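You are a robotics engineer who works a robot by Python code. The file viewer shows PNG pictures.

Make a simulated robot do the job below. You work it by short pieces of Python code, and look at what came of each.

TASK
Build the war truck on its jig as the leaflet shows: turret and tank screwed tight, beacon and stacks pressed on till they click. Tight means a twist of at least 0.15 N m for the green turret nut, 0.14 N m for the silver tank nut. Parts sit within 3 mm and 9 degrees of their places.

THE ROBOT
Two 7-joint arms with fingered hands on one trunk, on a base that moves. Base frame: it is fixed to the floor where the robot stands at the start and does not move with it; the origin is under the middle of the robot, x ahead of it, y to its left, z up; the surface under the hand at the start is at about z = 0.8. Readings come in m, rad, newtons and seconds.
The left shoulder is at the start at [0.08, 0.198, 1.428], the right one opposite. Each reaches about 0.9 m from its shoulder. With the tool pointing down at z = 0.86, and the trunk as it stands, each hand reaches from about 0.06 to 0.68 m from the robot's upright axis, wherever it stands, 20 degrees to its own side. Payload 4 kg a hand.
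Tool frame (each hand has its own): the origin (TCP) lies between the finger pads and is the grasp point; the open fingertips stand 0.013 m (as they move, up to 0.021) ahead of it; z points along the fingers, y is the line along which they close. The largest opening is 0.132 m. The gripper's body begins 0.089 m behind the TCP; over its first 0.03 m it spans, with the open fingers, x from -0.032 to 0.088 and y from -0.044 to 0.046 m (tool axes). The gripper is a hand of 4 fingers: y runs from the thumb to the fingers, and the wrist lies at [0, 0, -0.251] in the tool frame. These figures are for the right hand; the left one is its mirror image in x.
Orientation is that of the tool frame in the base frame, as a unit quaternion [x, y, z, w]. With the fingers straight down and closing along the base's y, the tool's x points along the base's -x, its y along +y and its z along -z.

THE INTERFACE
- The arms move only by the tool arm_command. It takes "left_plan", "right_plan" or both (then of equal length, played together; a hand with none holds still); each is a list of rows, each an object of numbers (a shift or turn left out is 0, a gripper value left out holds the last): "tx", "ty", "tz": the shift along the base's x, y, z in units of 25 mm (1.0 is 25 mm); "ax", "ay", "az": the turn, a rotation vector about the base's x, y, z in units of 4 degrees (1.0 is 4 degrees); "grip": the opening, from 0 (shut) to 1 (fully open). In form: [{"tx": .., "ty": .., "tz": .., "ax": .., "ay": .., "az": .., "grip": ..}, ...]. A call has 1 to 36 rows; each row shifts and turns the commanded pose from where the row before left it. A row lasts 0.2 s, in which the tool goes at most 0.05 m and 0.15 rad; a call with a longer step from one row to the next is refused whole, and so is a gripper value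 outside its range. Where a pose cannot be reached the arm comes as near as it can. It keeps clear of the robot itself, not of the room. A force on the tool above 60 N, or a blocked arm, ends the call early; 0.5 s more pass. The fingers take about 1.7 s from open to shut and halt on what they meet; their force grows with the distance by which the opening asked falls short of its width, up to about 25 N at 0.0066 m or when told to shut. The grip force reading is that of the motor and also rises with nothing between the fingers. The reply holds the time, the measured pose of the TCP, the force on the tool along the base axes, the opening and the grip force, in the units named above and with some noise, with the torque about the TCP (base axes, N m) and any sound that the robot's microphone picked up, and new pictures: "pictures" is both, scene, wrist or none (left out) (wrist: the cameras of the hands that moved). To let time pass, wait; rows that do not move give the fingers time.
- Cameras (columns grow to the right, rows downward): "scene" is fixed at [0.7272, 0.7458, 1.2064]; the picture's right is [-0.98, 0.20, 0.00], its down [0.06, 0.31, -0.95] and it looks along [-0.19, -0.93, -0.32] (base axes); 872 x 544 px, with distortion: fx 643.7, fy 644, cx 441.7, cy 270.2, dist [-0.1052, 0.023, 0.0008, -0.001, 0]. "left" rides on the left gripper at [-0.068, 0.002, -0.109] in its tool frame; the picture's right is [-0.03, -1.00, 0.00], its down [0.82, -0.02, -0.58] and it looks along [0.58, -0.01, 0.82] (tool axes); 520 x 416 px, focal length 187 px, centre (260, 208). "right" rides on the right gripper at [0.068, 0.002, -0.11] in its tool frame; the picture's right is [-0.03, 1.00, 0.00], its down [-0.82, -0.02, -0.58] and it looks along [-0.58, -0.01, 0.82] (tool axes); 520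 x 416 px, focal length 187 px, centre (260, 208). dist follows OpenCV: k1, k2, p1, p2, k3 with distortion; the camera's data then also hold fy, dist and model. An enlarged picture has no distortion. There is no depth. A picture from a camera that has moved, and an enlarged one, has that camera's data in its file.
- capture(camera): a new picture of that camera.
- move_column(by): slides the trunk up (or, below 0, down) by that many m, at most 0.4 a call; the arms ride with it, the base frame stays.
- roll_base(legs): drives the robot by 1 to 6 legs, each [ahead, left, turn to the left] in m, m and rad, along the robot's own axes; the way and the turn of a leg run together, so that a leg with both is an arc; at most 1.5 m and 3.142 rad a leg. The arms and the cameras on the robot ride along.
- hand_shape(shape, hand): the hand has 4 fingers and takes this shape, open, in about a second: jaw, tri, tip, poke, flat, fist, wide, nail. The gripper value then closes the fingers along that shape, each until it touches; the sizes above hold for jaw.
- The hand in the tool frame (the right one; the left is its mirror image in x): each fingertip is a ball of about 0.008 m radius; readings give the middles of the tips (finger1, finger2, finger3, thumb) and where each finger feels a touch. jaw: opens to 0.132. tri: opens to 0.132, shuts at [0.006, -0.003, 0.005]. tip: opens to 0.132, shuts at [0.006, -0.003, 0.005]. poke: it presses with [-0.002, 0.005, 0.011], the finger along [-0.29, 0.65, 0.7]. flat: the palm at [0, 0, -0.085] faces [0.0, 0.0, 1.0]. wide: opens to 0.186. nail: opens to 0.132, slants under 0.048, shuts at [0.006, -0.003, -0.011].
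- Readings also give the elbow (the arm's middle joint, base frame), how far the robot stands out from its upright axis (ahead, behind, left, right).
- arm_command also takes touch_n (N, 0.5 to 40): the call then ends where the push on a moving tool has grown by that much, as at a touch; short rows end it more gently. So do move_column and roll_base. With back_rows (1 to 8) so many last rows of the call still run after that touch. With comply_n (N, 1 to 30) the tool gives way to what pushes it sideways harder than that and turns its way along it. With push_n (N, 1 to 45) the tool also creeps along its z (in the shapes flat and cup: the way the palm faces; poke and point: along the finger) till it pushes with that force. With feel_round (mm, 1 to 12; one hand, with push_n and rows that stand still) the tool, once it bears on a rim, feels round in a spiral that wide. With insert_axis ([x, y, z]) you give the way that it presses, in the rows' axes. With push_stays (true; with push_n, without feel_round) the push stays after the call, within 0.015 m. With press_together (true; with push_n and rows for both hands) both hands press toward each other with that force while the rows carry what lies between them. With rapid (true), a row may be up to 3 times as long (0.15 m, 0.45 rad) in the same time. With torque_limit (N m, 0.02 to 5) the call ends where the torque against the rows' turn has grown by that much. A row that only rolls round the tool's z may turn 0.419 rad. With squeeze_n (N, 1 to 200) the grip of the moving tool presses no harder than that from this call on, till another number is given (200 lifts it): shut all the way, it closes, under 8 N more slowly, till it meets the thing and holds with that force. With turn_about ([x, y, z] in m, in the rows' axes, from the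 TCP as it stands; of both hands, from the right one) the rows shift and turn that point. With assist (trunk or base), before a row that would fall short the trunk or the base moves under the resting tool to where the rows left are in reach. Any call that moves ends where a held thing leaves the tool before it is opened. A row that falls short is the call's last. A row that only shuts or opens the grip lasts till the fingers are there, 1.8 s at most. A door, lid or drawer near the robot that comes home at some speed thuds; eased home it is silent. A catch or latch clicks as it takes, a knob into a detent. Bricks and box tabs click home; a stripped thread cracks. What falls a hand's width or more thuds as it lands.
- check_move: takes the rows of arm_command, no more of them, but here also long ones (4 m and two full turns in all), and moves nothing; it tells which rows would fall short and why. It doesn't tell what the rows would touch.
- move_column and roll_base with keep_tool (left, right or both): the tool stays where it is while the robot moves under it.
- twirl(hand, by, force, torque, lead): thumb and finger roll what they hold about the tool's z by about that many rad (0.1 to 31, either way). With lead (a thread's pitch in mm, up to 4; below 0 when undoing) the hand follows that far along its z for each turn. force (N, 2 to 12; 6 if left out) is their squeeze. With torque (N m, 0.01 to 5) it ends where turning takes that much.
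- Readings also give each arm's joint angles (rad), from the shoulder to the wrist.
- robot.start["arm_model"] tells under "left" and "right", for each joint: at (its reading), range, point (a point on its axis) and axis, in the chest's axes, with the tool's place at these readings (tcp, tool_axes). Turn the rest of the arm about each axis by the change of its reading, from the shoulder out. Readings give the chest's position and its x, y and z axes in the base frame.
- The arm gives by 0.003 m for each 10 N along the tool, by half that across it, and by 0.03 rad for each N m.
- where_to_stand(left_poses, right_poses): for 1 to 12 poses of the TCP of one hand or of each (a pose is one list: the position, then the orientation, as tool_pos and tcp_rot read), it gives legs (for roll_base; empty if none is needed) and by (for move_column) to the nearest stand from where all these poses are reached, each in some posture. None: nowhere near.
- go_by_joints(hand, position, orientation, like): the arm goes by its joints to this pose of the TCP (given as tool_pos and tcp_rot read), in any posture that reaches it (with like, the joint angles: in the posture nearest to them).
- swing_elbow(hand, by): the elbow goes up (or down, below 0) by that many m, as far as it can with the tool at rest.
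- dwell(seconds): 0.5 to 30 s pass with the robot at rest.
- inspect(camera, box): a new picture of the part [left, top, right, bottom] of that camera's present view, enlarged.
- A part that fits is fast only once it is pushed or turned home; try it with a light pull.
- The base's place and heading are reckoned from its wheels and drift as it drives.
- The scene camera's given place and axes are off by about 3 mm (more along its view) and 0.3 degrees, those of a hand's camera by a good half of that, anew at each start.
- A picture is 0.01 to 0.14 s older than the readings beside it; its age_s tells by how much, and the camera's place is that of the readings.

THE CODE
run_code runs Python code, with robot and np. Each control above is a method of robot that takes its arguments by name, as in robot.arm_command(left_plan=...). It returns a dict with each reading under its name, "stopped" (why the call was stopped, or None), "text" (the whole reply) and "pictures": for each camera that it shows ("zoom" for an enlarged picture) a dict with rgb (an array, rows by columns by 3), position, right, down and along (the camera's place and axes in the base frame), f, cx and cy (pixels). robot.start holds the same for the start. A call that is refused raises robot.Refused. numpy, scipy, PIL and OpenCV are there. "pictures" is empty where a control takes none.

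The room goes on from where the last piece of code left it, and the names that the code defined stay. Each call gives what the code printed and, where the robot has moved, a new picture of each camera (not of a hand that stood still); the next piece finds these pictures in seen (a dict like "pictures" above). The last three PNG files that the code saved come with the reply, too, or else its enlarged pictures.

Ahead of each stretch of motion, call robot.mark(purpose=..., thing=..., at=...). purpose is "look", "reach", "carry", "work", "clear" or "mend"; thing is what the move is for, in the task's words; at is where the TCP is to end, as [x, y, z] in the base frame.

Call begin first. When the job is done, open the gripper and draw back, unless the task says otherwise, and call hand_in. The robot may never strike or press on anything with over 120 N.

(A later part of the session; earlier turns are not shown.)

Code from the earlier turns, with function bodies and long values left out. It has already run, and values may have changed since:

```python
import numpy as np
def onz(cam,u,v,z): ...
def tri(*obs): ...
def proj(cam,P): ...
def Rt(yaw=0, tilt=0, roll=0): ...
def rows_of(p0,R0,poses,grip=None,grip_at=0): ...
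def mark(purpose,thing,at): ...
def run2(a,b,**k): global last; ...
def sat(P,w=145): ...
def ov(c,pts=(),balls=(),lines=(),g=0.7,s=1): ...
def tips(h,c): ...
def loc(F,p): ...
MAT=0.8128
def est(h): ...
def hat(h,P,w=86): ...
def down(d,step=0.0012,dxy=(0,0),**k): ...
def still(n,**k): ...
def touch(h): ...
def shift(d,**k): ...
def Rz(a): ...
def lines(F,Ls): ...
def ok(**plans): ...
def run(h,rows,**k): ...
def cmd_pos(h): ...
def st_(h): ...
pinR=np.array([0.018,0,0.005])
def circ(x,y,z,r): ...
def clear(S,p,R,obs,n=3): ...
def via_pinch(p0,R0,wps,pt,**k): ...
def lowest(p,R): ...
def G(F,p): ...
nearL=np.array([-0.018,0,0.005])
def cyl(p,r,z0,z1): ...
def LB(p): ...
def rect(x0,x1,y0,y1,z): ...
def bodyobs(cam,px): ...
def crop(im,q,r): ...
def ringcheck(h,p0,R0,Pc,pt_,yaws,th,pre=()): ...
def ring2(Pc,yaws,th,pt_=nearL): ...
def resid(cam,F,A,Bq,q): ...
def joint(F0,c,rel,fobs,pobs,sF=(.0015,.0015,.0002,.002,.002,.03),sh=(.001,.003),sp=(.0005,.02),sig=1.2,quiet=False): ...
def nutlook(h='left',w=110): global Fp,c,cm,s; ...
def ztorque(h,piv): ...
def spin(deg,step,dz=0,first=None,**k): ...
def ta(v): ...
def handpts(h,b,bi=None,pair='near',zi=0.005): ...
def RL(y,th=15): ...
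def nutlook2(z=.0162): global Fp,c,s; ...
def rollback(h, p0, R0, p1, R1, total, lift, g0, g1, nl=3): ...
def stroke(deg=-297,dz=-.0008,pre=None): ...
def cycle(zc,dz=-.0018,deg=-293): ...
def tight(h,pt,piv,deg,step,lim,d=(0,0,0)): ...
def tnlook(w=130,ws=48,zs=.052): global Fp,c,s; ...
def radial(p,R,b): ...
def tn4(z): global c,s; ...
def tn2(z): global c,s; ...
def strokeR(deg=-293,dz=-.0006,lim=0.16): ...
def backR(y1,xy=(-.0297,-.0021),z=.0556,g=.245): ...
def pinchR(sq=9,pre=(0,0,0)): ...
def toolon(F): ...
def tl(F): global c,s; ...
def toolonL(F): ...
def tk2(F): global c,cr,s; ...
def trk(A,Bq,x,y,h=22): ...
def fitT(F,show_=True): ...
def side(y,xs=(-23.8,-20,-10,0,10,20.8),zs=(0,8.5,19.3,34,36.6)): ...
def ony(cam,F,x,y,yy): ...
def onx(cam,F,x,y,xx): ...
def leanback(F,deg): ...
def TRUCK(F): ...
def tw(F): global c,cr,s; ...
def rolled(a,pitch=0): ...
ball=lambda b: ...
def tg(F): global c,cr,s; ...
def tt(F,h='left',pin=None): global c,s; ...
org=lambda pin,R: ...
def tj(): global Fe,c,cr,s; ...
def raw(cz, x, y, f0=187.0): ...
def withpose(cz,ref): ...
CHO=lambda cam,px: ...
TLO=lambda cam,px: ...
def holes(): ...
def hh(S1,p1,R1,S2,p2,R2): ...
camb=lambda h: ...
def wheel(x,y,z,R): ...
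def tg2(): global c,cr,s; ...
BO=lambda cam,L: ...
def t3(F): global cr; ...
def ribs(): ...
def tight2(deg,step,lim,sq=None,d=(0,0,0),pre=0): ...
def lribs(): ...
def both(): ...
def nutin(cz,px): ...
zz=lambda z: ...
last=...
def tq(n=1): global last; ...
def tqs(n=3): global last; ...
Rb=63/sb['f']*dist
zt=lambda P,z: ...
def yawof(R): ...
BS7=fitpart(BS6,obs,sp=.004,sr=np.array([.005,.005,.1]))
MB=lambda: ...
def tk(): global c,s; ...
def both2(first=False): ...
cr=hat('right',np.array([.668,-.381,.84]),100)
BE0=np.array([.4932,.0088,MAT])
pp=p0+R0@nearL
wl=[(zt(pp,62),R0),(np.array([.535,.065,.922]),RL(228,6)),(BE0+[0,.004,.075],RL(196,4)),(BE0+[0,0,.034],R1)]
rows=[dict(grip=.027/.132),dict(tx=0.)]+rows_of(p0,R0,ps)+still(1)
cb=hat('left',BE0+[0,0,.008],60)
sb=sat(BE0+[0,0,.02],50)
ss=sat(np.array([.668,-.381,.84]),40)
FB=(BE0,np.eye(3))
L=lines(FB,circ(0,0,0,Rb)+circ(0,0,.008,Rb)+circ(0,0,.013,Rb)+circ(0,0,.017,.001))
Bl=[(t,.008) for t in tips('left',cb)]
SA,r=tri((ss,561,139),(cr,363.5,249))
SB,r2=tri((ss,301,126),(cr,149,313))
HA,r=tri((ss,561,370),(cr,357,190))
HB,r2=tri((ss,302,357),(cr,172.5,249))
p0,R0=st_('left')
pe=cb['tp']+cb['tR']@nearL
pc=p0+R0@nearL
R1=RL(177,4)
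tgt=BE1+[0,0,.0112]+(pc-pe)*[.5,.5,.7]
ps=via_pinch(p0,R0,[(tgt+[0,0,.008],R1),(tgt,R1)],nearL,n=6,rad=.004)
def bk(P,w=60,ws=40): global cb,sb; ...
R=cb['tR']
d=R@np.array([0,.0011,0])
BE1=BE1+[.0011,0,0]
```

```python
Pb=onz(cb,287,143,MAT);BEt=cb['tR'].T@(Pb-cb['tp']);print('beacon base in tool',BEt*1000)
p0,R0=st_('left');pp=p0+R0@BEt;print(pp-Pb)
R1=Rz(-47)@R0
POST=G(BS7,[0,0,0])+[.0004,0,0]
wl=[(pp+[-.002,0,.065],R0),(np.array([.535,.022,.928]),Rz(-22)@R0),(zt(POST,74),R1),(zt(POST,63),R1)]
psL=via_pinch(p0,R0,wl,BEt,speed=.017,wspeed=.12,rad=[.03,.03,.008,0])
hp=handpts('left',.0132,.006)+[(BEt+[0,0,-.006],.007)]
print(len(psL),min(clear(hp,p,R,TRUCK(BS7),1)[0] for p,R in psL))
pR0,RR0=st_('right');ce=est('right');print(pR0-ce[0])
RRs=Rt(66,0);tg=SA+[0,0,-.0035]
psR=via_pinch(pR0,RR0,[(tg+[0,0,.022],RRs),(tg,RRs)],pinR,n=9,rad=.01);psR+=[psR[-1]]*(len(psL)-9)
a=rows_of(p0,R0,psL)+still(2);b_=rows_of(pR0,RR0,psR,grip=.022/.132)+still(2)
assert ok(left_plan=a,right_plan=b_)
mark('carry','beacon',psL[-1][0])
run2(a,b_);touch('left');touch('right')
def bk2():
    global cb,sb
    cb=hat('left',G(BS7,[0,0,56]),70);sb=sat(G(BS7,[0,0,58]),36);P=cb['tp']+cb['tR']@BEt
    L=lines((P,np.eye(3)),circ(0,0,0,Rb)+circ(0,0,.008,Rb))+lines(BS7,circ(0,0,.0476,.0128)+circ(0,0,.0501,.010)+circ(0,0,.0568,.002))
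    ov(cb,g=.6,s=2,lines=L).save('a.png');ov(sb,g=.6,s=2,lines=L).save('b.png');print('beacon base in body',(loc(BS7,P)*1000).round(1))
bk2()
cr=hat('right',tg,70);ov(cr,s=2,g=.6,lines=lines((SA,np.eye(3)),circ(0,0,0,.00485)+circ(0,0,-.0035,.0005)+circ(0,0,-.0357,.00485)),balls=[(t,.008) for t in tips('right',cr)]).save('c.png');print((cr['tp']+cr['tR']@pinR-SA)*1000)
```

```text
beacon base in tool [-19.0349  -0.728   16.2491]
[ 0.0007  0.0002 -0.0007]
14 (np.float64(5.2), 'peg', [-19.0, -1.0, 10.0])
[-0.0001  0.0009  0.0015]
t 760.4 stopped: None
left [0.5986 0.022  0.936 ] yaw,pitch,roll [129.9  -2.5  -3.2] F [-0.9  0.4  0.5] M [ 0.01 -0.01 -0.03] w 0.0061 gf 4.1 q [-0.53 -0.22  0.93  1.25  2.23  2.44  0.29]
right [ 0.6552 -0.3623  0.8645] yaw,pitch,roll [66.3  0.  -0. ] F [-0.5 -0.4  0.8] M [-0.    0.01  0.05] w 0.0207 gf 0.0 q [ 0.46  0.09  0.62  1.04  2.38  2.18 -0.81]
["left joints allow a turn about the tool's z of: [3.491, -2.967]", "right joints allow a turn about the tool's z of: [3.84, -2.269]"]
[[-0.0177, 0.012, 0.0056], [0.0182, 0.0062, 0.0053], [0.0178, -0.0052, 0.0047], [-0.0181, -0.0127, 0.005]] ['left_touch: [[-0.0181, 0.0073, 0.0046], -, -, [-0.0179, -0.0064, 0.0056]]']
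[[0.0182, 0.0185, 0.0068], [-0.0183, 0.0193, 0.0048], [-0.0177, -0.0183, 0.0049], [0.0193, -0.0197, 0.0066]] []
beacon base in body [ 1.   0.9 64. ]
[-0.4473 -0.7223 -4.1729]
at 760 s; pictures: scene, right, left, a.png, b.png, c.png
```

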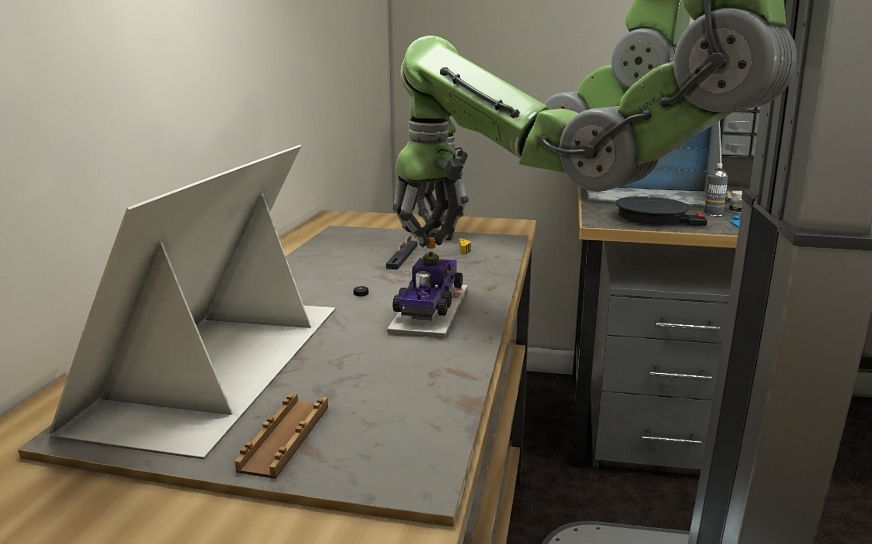

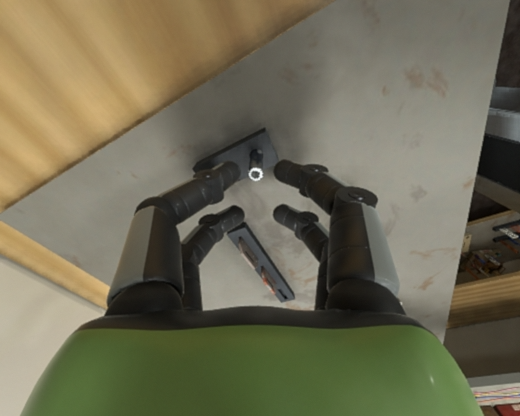

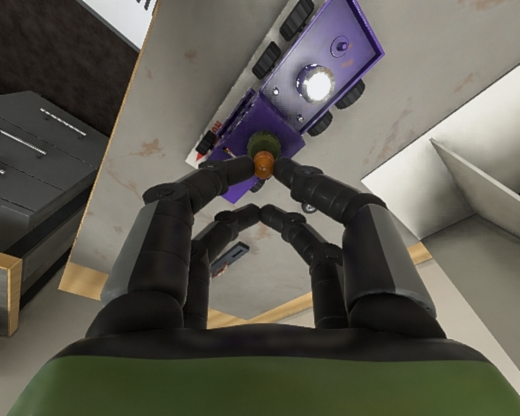

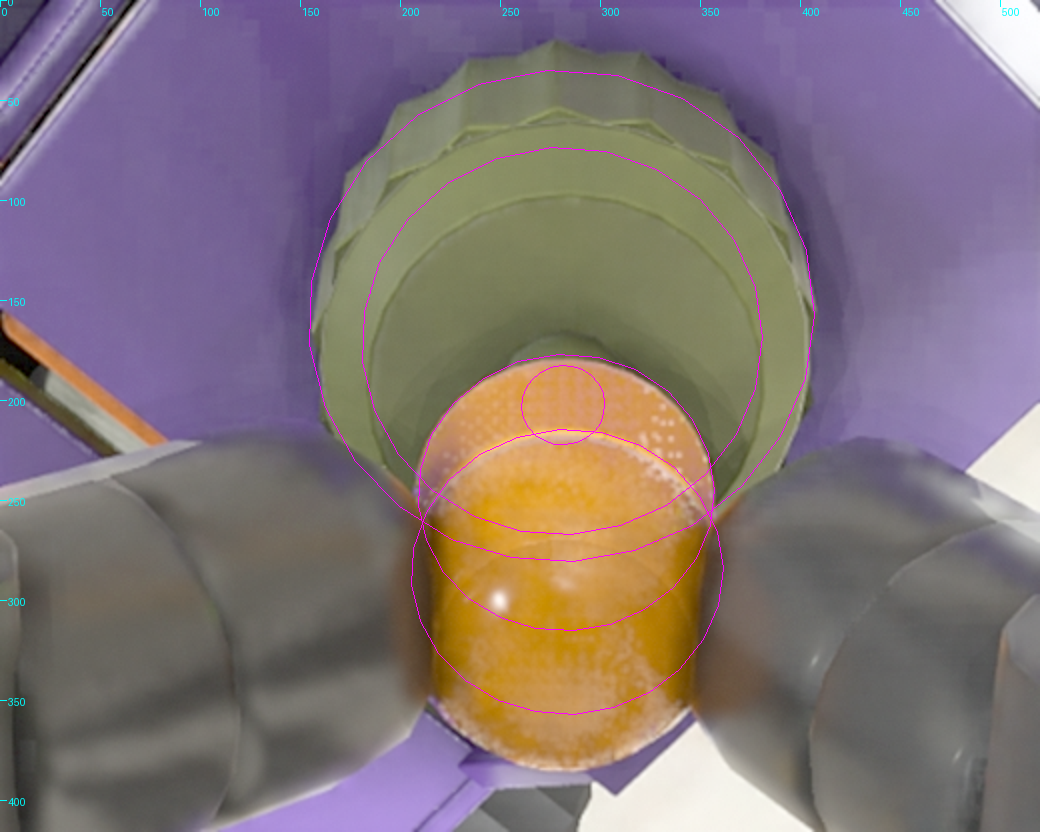

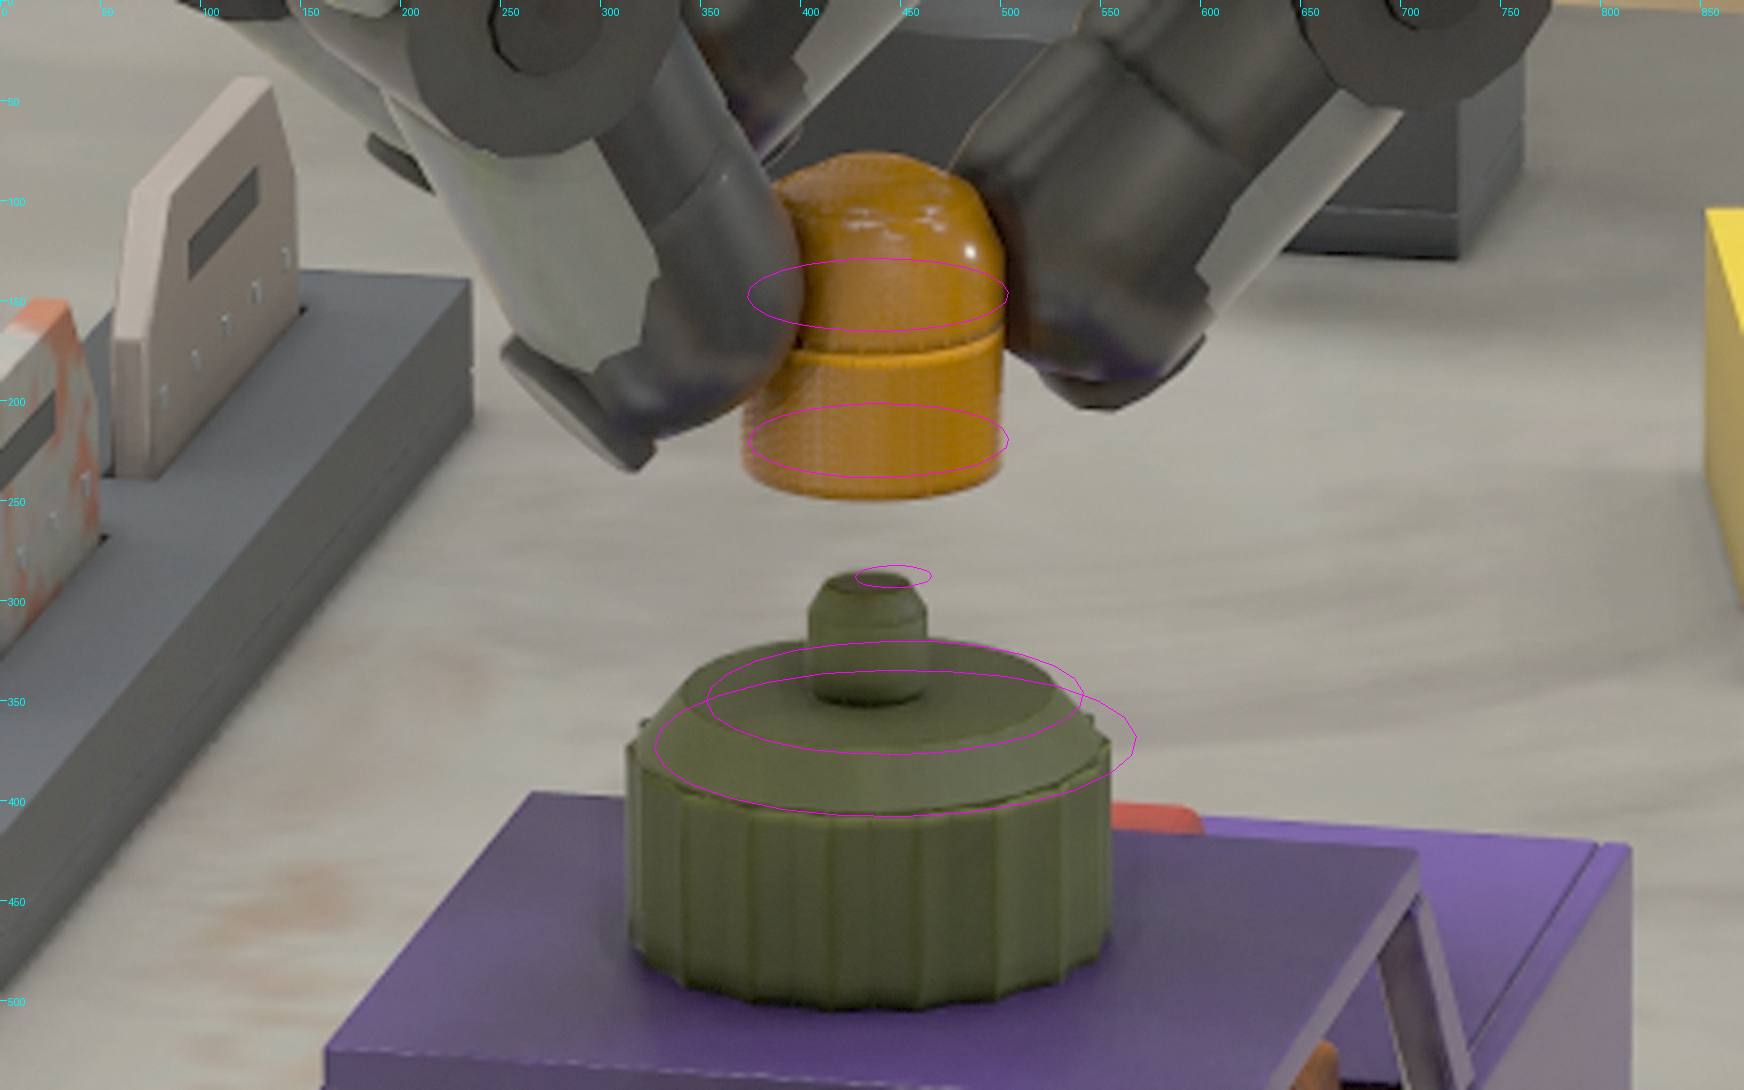

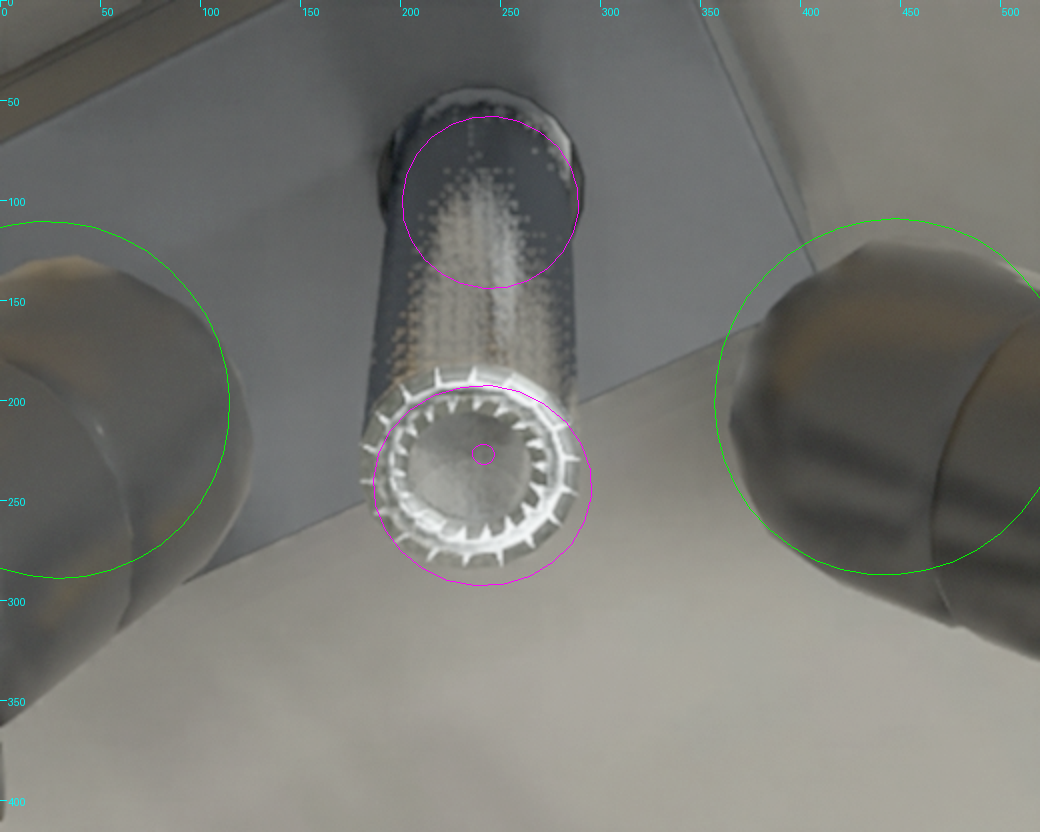

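```python
def fitc(cam,z,r,pts,x0):
    def f(x):
        C=proj(cam,np.array([[x[0]+r*np.cos(t),x[1]+r*np.sin(t),z] for t in np.linspace(0,6.2832,720)]))
        return [np.linalg.norm(C-np.array(q),axis=1).min() for q in pts]
    from scipy.optimize import minimize
    so=minimize(lambda x:np.sum(np.square(f(x0[:2]+x/1000))),[0,0],method='Nelder-Mead',options=dict(initial_simplex=[[0,0],[1,0],[0,1]],xatol=.01,fatol=.01));print('res',np.round(f(x0[:2]+so.x/1000),1));return np.r_[x0[:2]+so.x/1000,z]
N0=G(BS7,[0,0,50.1]);Nc=fitc(cb,N0[2],.0099,[(281,97),(186,180),(378,170),(215,122),(345,118)],N0)
B0=cb['tp']+cb['tR']@BEt;Bc=fitc(cb,B0[2],Rb,[(282,179),(207,245),(357,245),(230,198),(335,198)],B0)
print(proj(cb,Nc),proj(cb,Bc))
Pn,r1=tri((cb,*proj(cb,Nc)),(sb,433.5,346));Pbb,r2=tri((cb,*proj(cb,Bc)),(sb,436,231));print(Pn,r1,Pbb,r2,'beacon-nut',(Pbb-Pn)*1000,(Bc-Nc)*1000)
```

```text
res [0.3 1.  0.3 0.8 0.2]
res [0.8 1.  0.8 0.5 0.4]
[282.2749 195.214 ] [282.0255 249.7312]
[0.5886 0.0353 0.9037] [0.0001, 0.0001] [0.5883 0.0353 0.9165] [0.0, 0.0] beacon-nut [-0.269   0.0325 12.8082] [-0.5267  0.4304 13.9026]
at 760 s; pictures: none, as the robot has not moved
```

```python
mark('carry','beacon',cmd_pos('left')-[0,0,.0128])
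run('left',down(.0095,step=.0016,dxy=(.0002,0)),touch_n=2.5,squeeze_n=6);touch('left');bk2()
```

```text
t 762.1 stopped: None
left [0.5988 0.0233 0.9253] yaw,pitch,roll [129.9  -2.5  -3.2] F [0.2 0.4 0.2] M [0.01 0.01 0.02] w 0.0061 gf 5.7 q [-0.53 -0.2   0.89  1.26  2.26  2.4   0.32]
["left joints allow a turn about the tool's z of: [3.491, -2.967]"]
[[-0.0175, 0.0131, 0.0059], [0.0185, 0.0079, 0.0042], [0.0177, -0.0056, 0.0043], [-0.0181, -0.0127, 0.005]] ['left_touch: [[-0.0181, 0.0066, 0.0053], -, -, [-0.0177, -0.0069, 0.0054]]']
beacon base in body [-0.4  1.6 53.7]
at 762 s; pictures: scene, left, a.png, b.png
```

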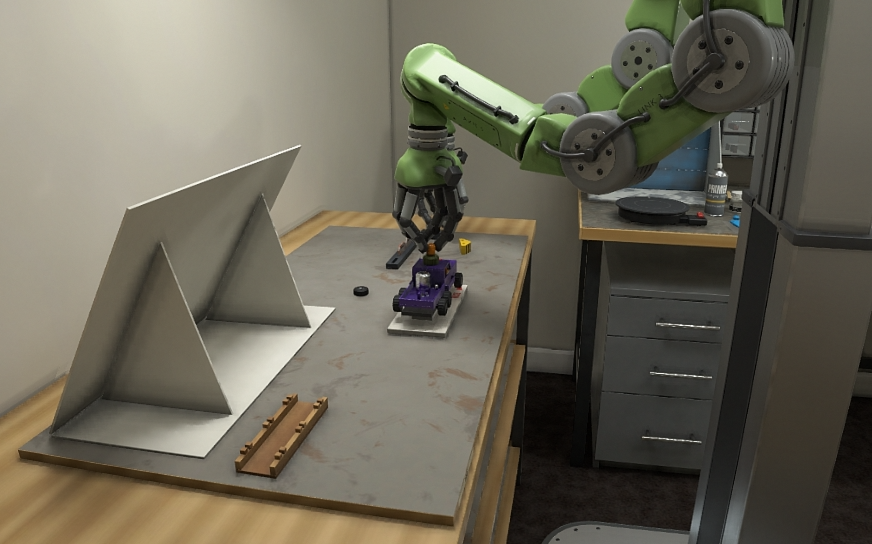

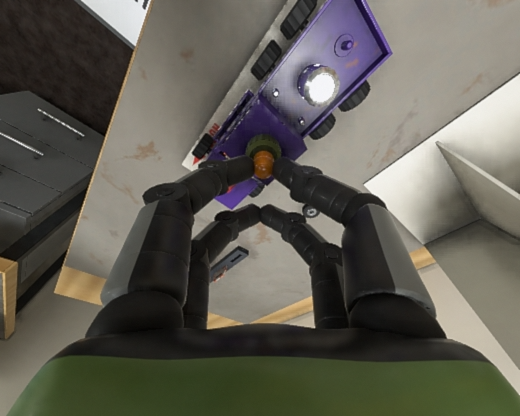

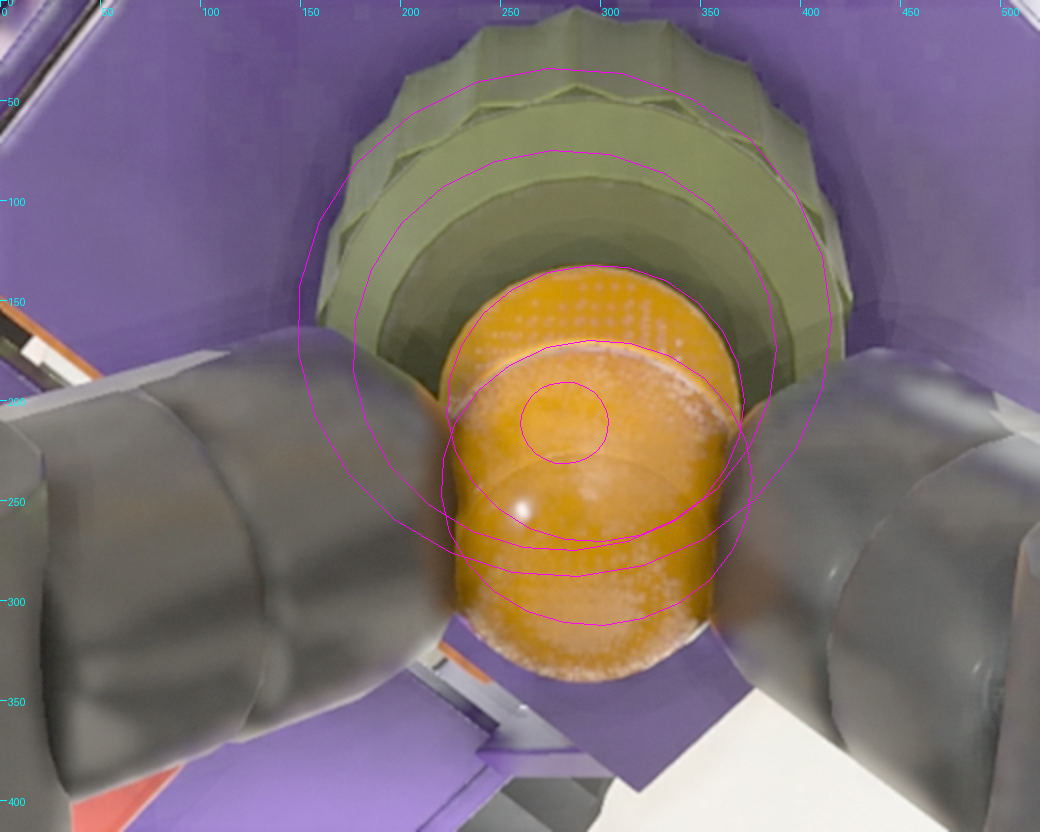

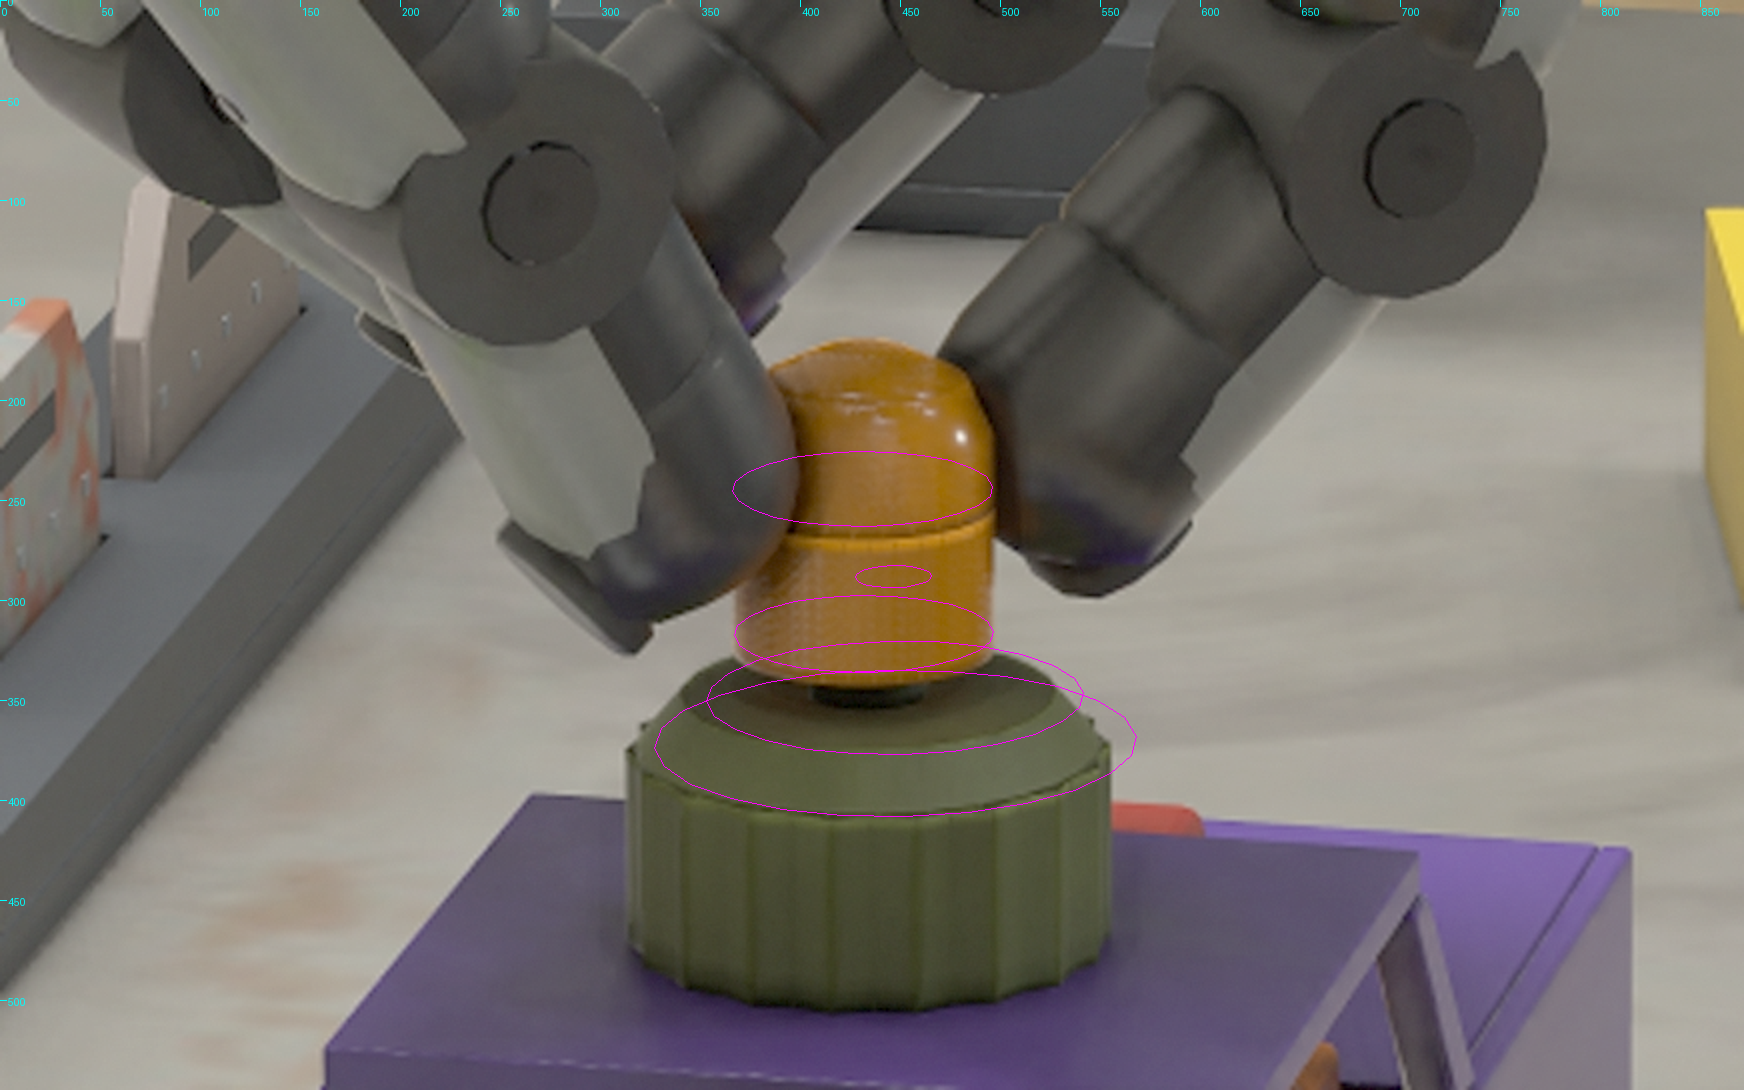

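```python
mark('work','beacon',cmd_pos('left')-[0,0,.003])
run('left',still(1)+down(.0056,step=.0007),touch_n=9,squeeze_n=9);touch('left');print([l for l in last['text'].split('\n') if 'sound' in l or 'click' in l]);bk2()
```

```text
t 764.1 stopped: None
left [0.5978 0.0225 0.9212] yaw,pitch,roll [129.7  -2.6  -3.4] F [-0.4  0.8  4.5] M [ 0.06  0.11 -0.03] w 0.0053 gf 9.3 q [-0.53 -0.2   0.88  1.26  2.27  2.39  0.33]
["left joints allow a turn about the tool's z of: [3.491, -2.793]", 'heard: snap']
[[-0.0184, 0.0122, 0.0046], [0.0185, 0.0079, 0.0042], [0.0177, -0.0042, 0.0041], [-0.018, -0.012, 0.0048]] ['left_touch: [[-0.0184, 0.007, 0.0052], -, -, [-0.0188, -0.0071, 0.0045]]']
[]
beacon base in body [-0.1  0.6 50.2]
at 764 s; pictures: scene, left, a.png, b.png
```

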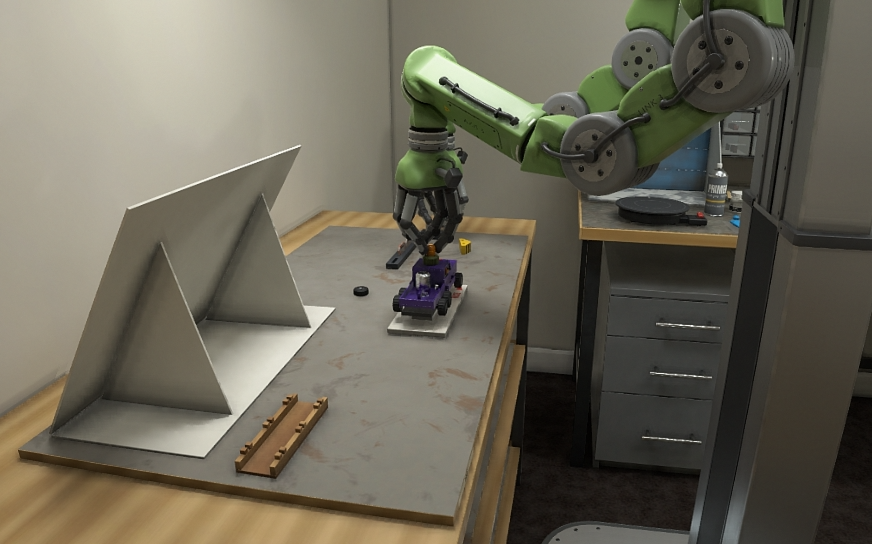

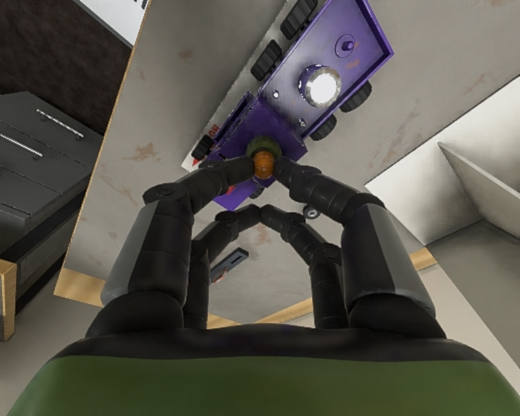

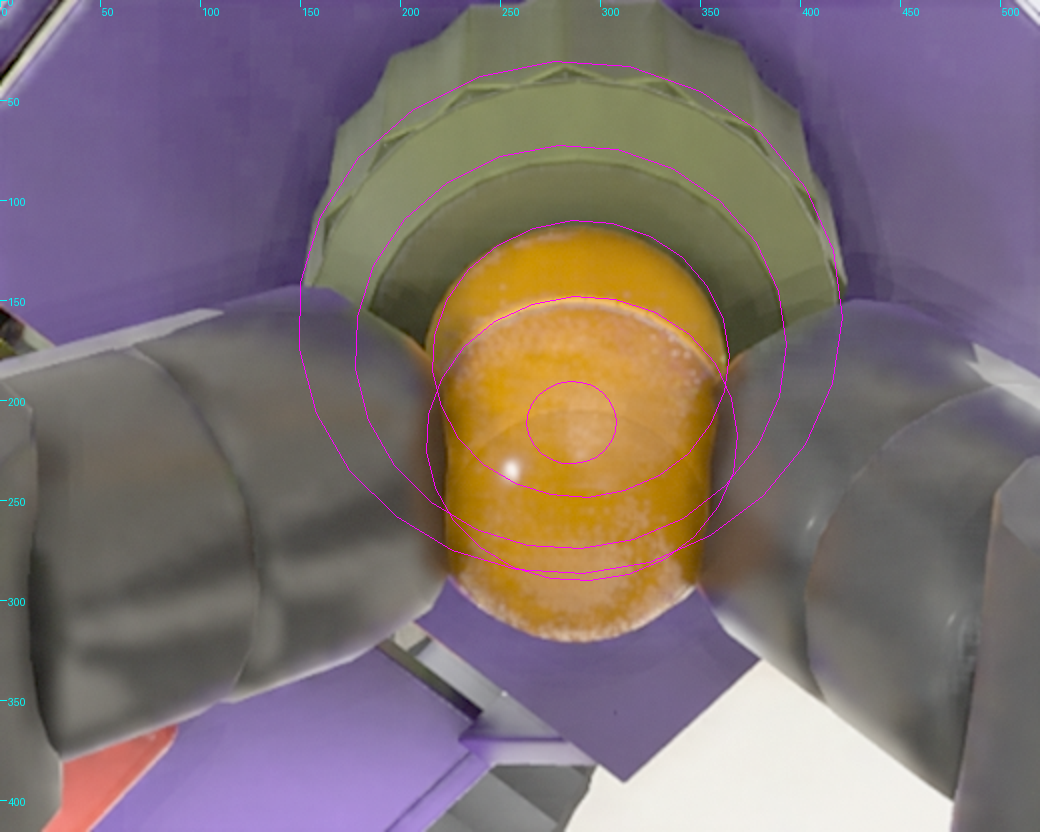

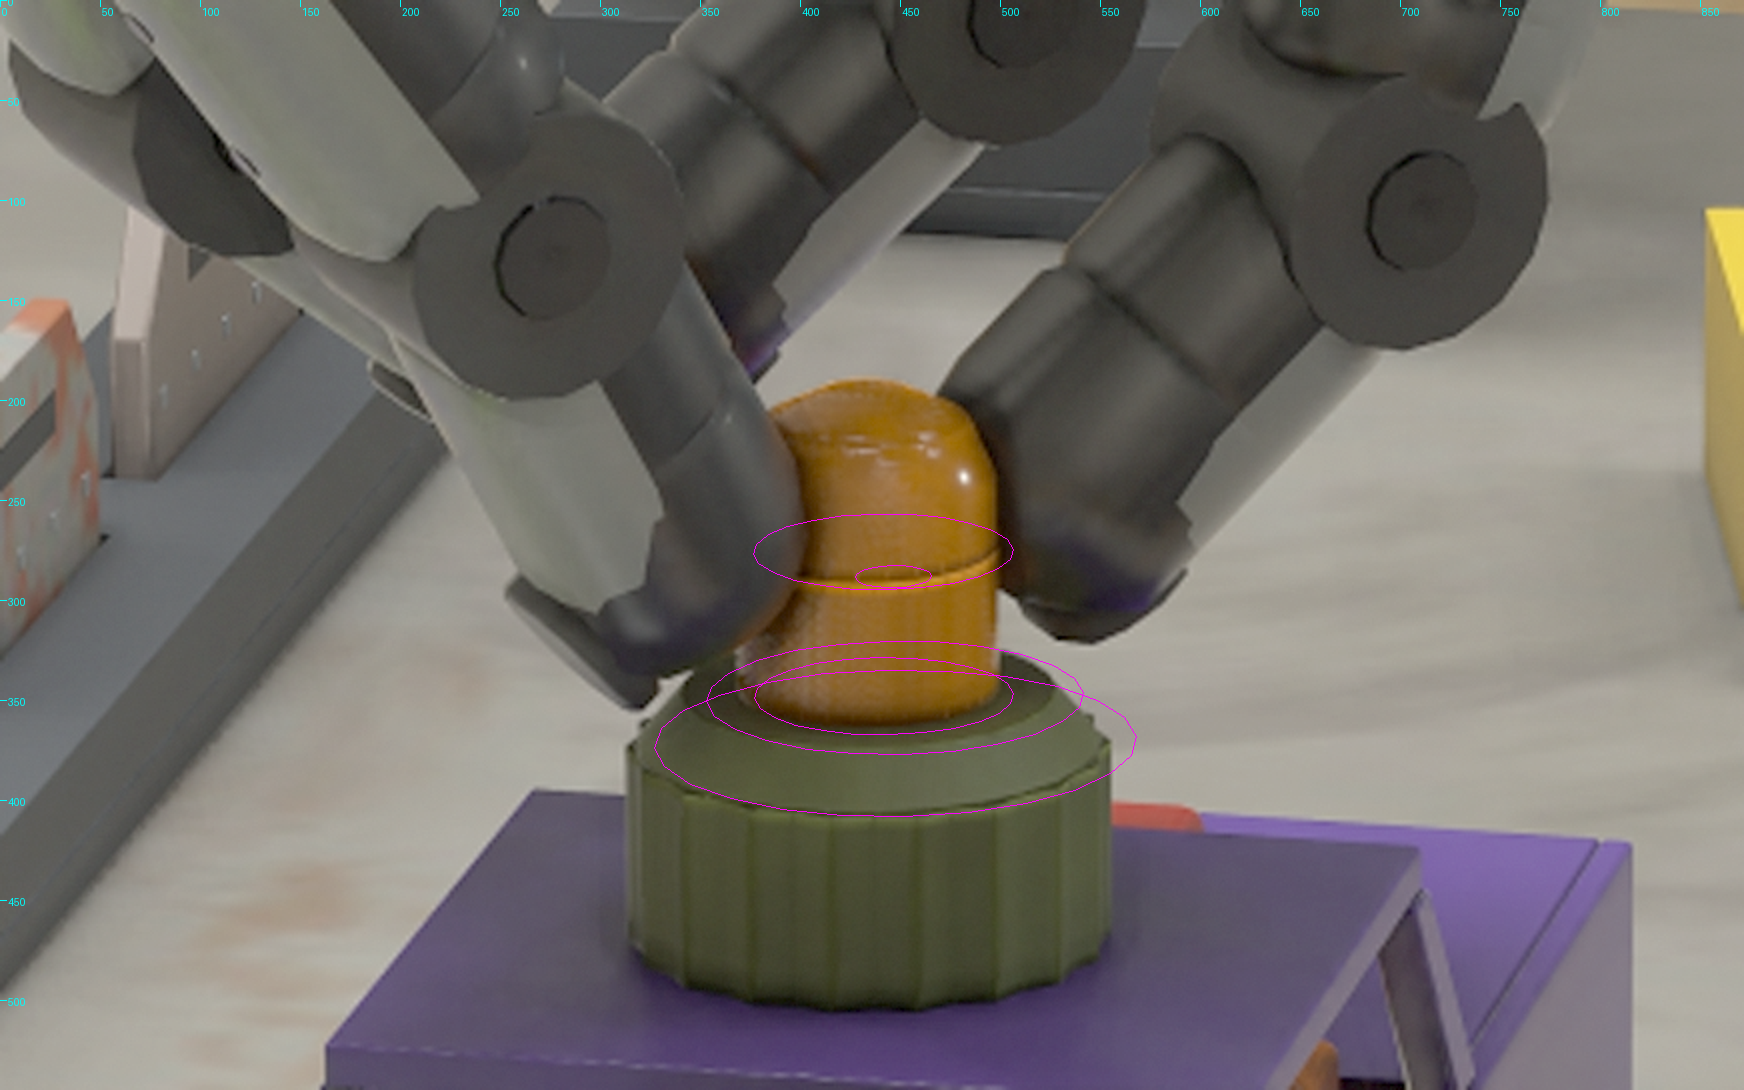

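```python
mark('work','beacon',cmd_pos('left')+[0,0,.0044])
run('left',[shift([0,0,.0012]),shift([0,0,.0012]),shift([0,0,.001]),shift([0,0,.0008])]+still(4),touch_n=6.5);touch('left');print(last.get('left_mean force'));bk2()
```

```text
t 765.9 stopped: None
left [0.5993 0.0221 0.9236] yaw,pitch,roll [129.8  -2.7  -3.4] F [-0.1  2.  -1.5] M [-0.03 -0.05 -0.03] w 0.0052 gf 8.9 q [-0.53 -0.2   0.88  1.26  2.26  2.39  0.33]
["left joints allow a turn about the tool's z of: [3.491, -2.967]"]
[[-0.0184, 0.0122, 0.0046], [0.0185, 0.0079, 0.0042], [0.0177, -0.0042, 0.0041], [-0.018, -0.0125, 0.0049]] ['left_touch: [[-0.0179, 0.0067, 0.0047], -, -, [-0.019, -0.0073, 0.0046]]']
[0.79, 1.52, -1.72]
beacon base in body [ 0.5  1.5 51.6]
at 766 s; pictures: scene, a.png, b.png
```

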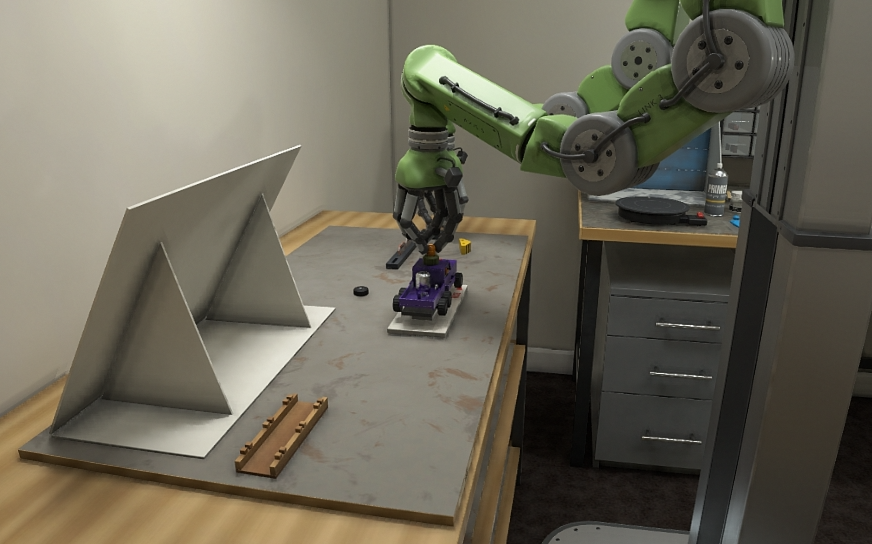

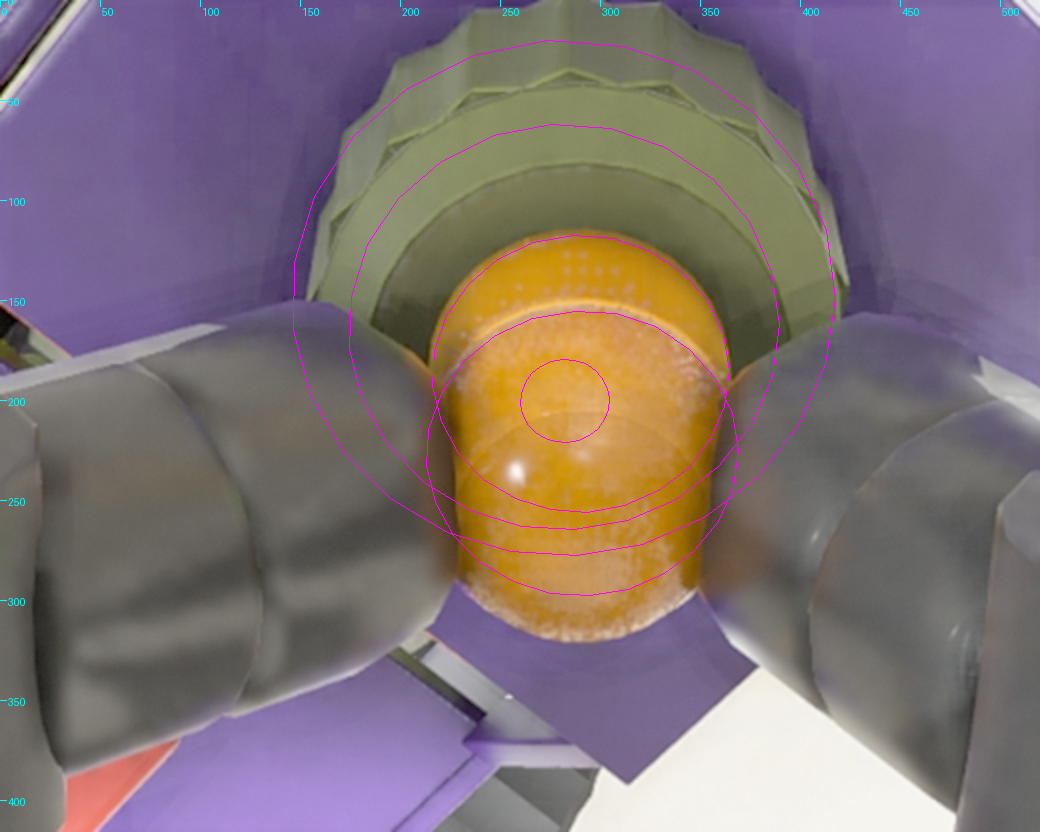

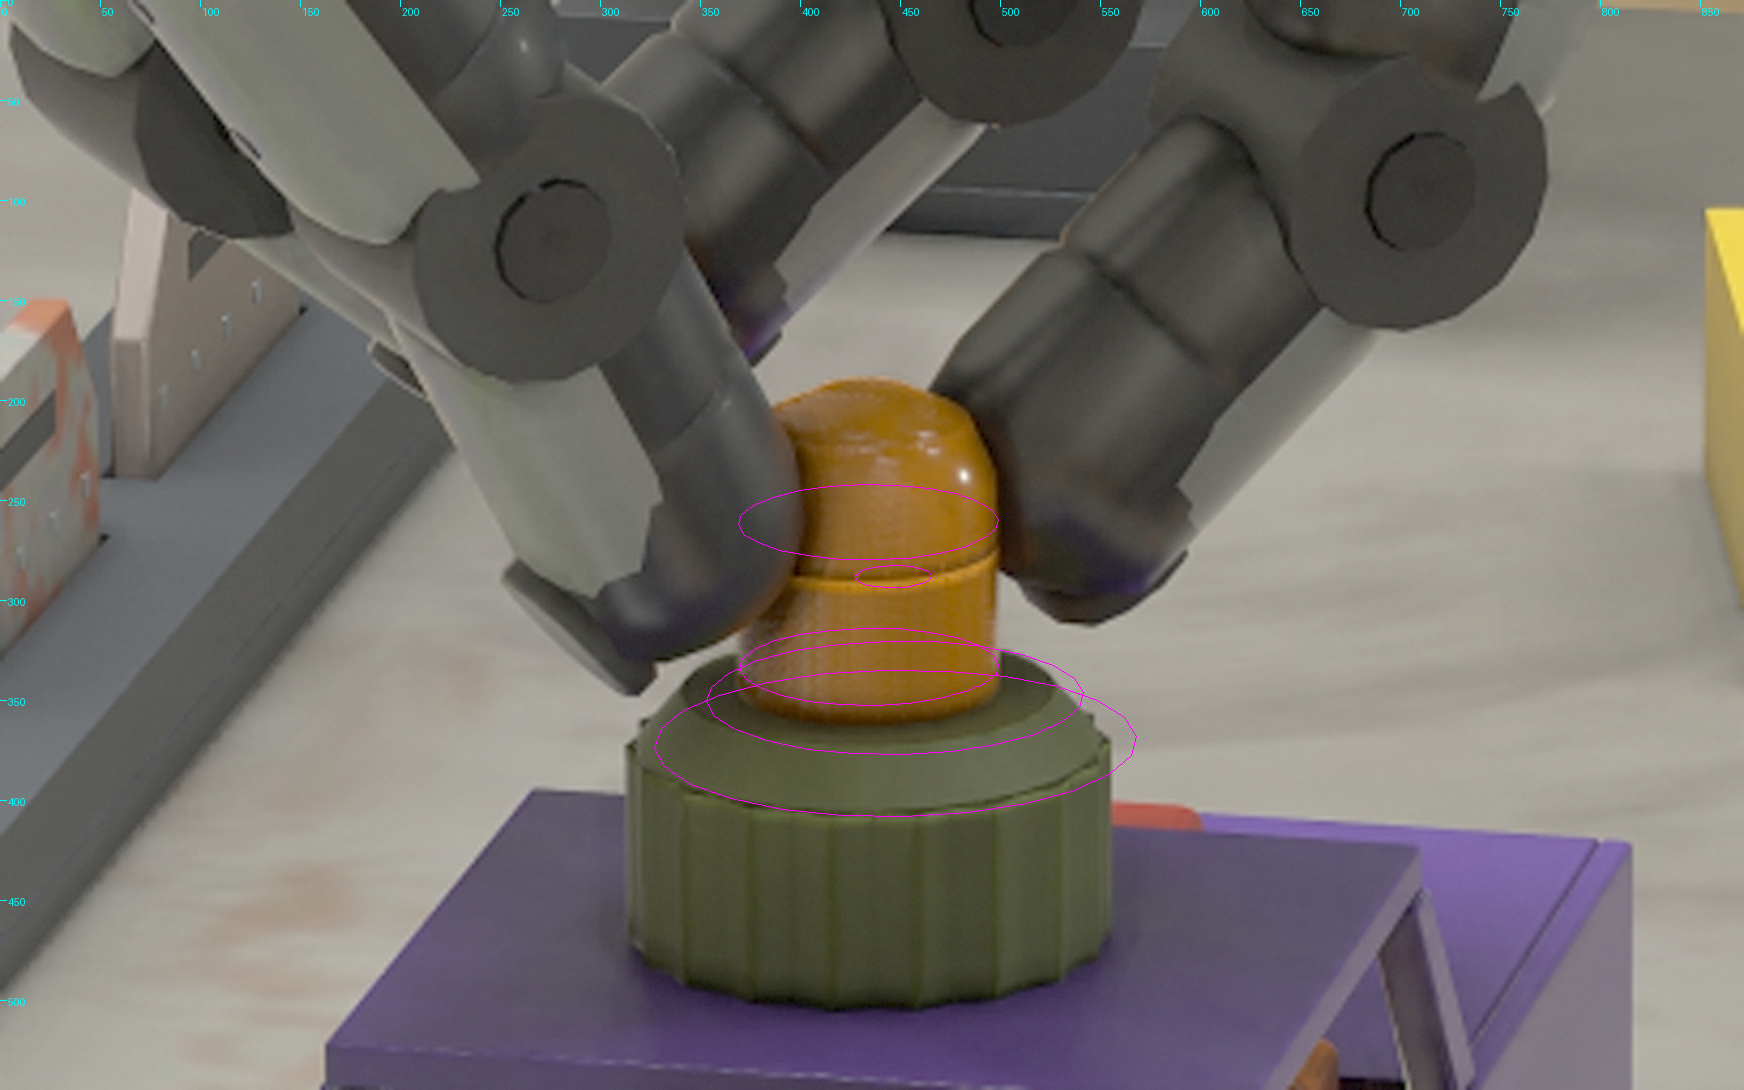

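```python
p0,R0=st_('left');pp=p0+R0@nearL
R1=RL(152,6)
psL=via_pinch(p0,R0,[(pp+[0,0,.028],R0),(np.array([.405,.18,.95]),R1)],nearL,speed=.024,wspeed=.1,rad=.02)
print(len(psL),min(clear(handpts('left',.019)[:],p,R,TRUCK(BS7),1)[0] for p,R in psL[1:]))
a=[shift([0,0,-.0004],grip=.024/.132),dict(tx=0.)]+rows_of(p0+[0,0,-.0004],R0,psL)
d=cr['tR']@np.array([0,-.0008,0]);d[2]=.0005
b_=[shift(d),dict(tx=0.),dict(grip=0.0)];b_+=still(len(a)-3)
assert ok(left_plan=a,right_plan=b_)
mark('clear','beacon',psL[-1][0])
run2(a,b_,squeeze_n=4);touch('right')
def sk(P):
    global cr,ss
    cr=hat('right',P+[0,0,-.012],70);ss=sat(P+[0,0,-.012],36);L=lines((P,np.eye(3)),circ(0,0,0,.00485)+circ(0,0,-.0357,.00485))
    ov(cr,s=2,g=.6,lines=L).save('a.png');ov(ss,s=2,g=.6,lines=L).save('b.png');print((cr['tp']+cr['tR']@pinR-P)*1000)
sk(SA)
```

```text
13 (np.float64(24.5), 'peg', [-18.0, -19.0, 5.0])
t 770.2 stopped: None
left [0.4198 0.1712 0.9568] yaw,pitch,roll [151.8  -5.1  -2.9] F [-0.4  0.7  0. ] M [-0.03  0.03  0.02] w 0.0234 gf 0.0 q [-0.32 -1.02  0.9   2.13  2.22  2.44  0.47]
right [ 0.6561 -0.363   0.8645] yaw,pitch,roll [66.3  0.1 -0.1] F [1.  0.4 0.2] M [-0.01 -0.    0.02] w 0.0006 gf 3.3 q [ 0.46  0.09  0.61  1.04  2.38  2.17 -0.8 ]
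["left joints allow a turn about the tool's z of: [3.491, -2.793]", "right joints allow a turn about the tool's z of: [3.84, -2.269]"]
[[0.018, 0.0122, 0.0061], [-0.0177, 0.006, 0.0038], [-0.0178, -0.0065, 0.004], [0.0191, -0.0087, 0.0064]] ['right_touch: [[0.0194, 0.0072, 0.006], -, -, [0.018, -0.0041, 0.0066]]']
[ 0.8065 -0.9478 -3.8621]
at 770 s; pictures: scene, right, left, a.png, b.png
```

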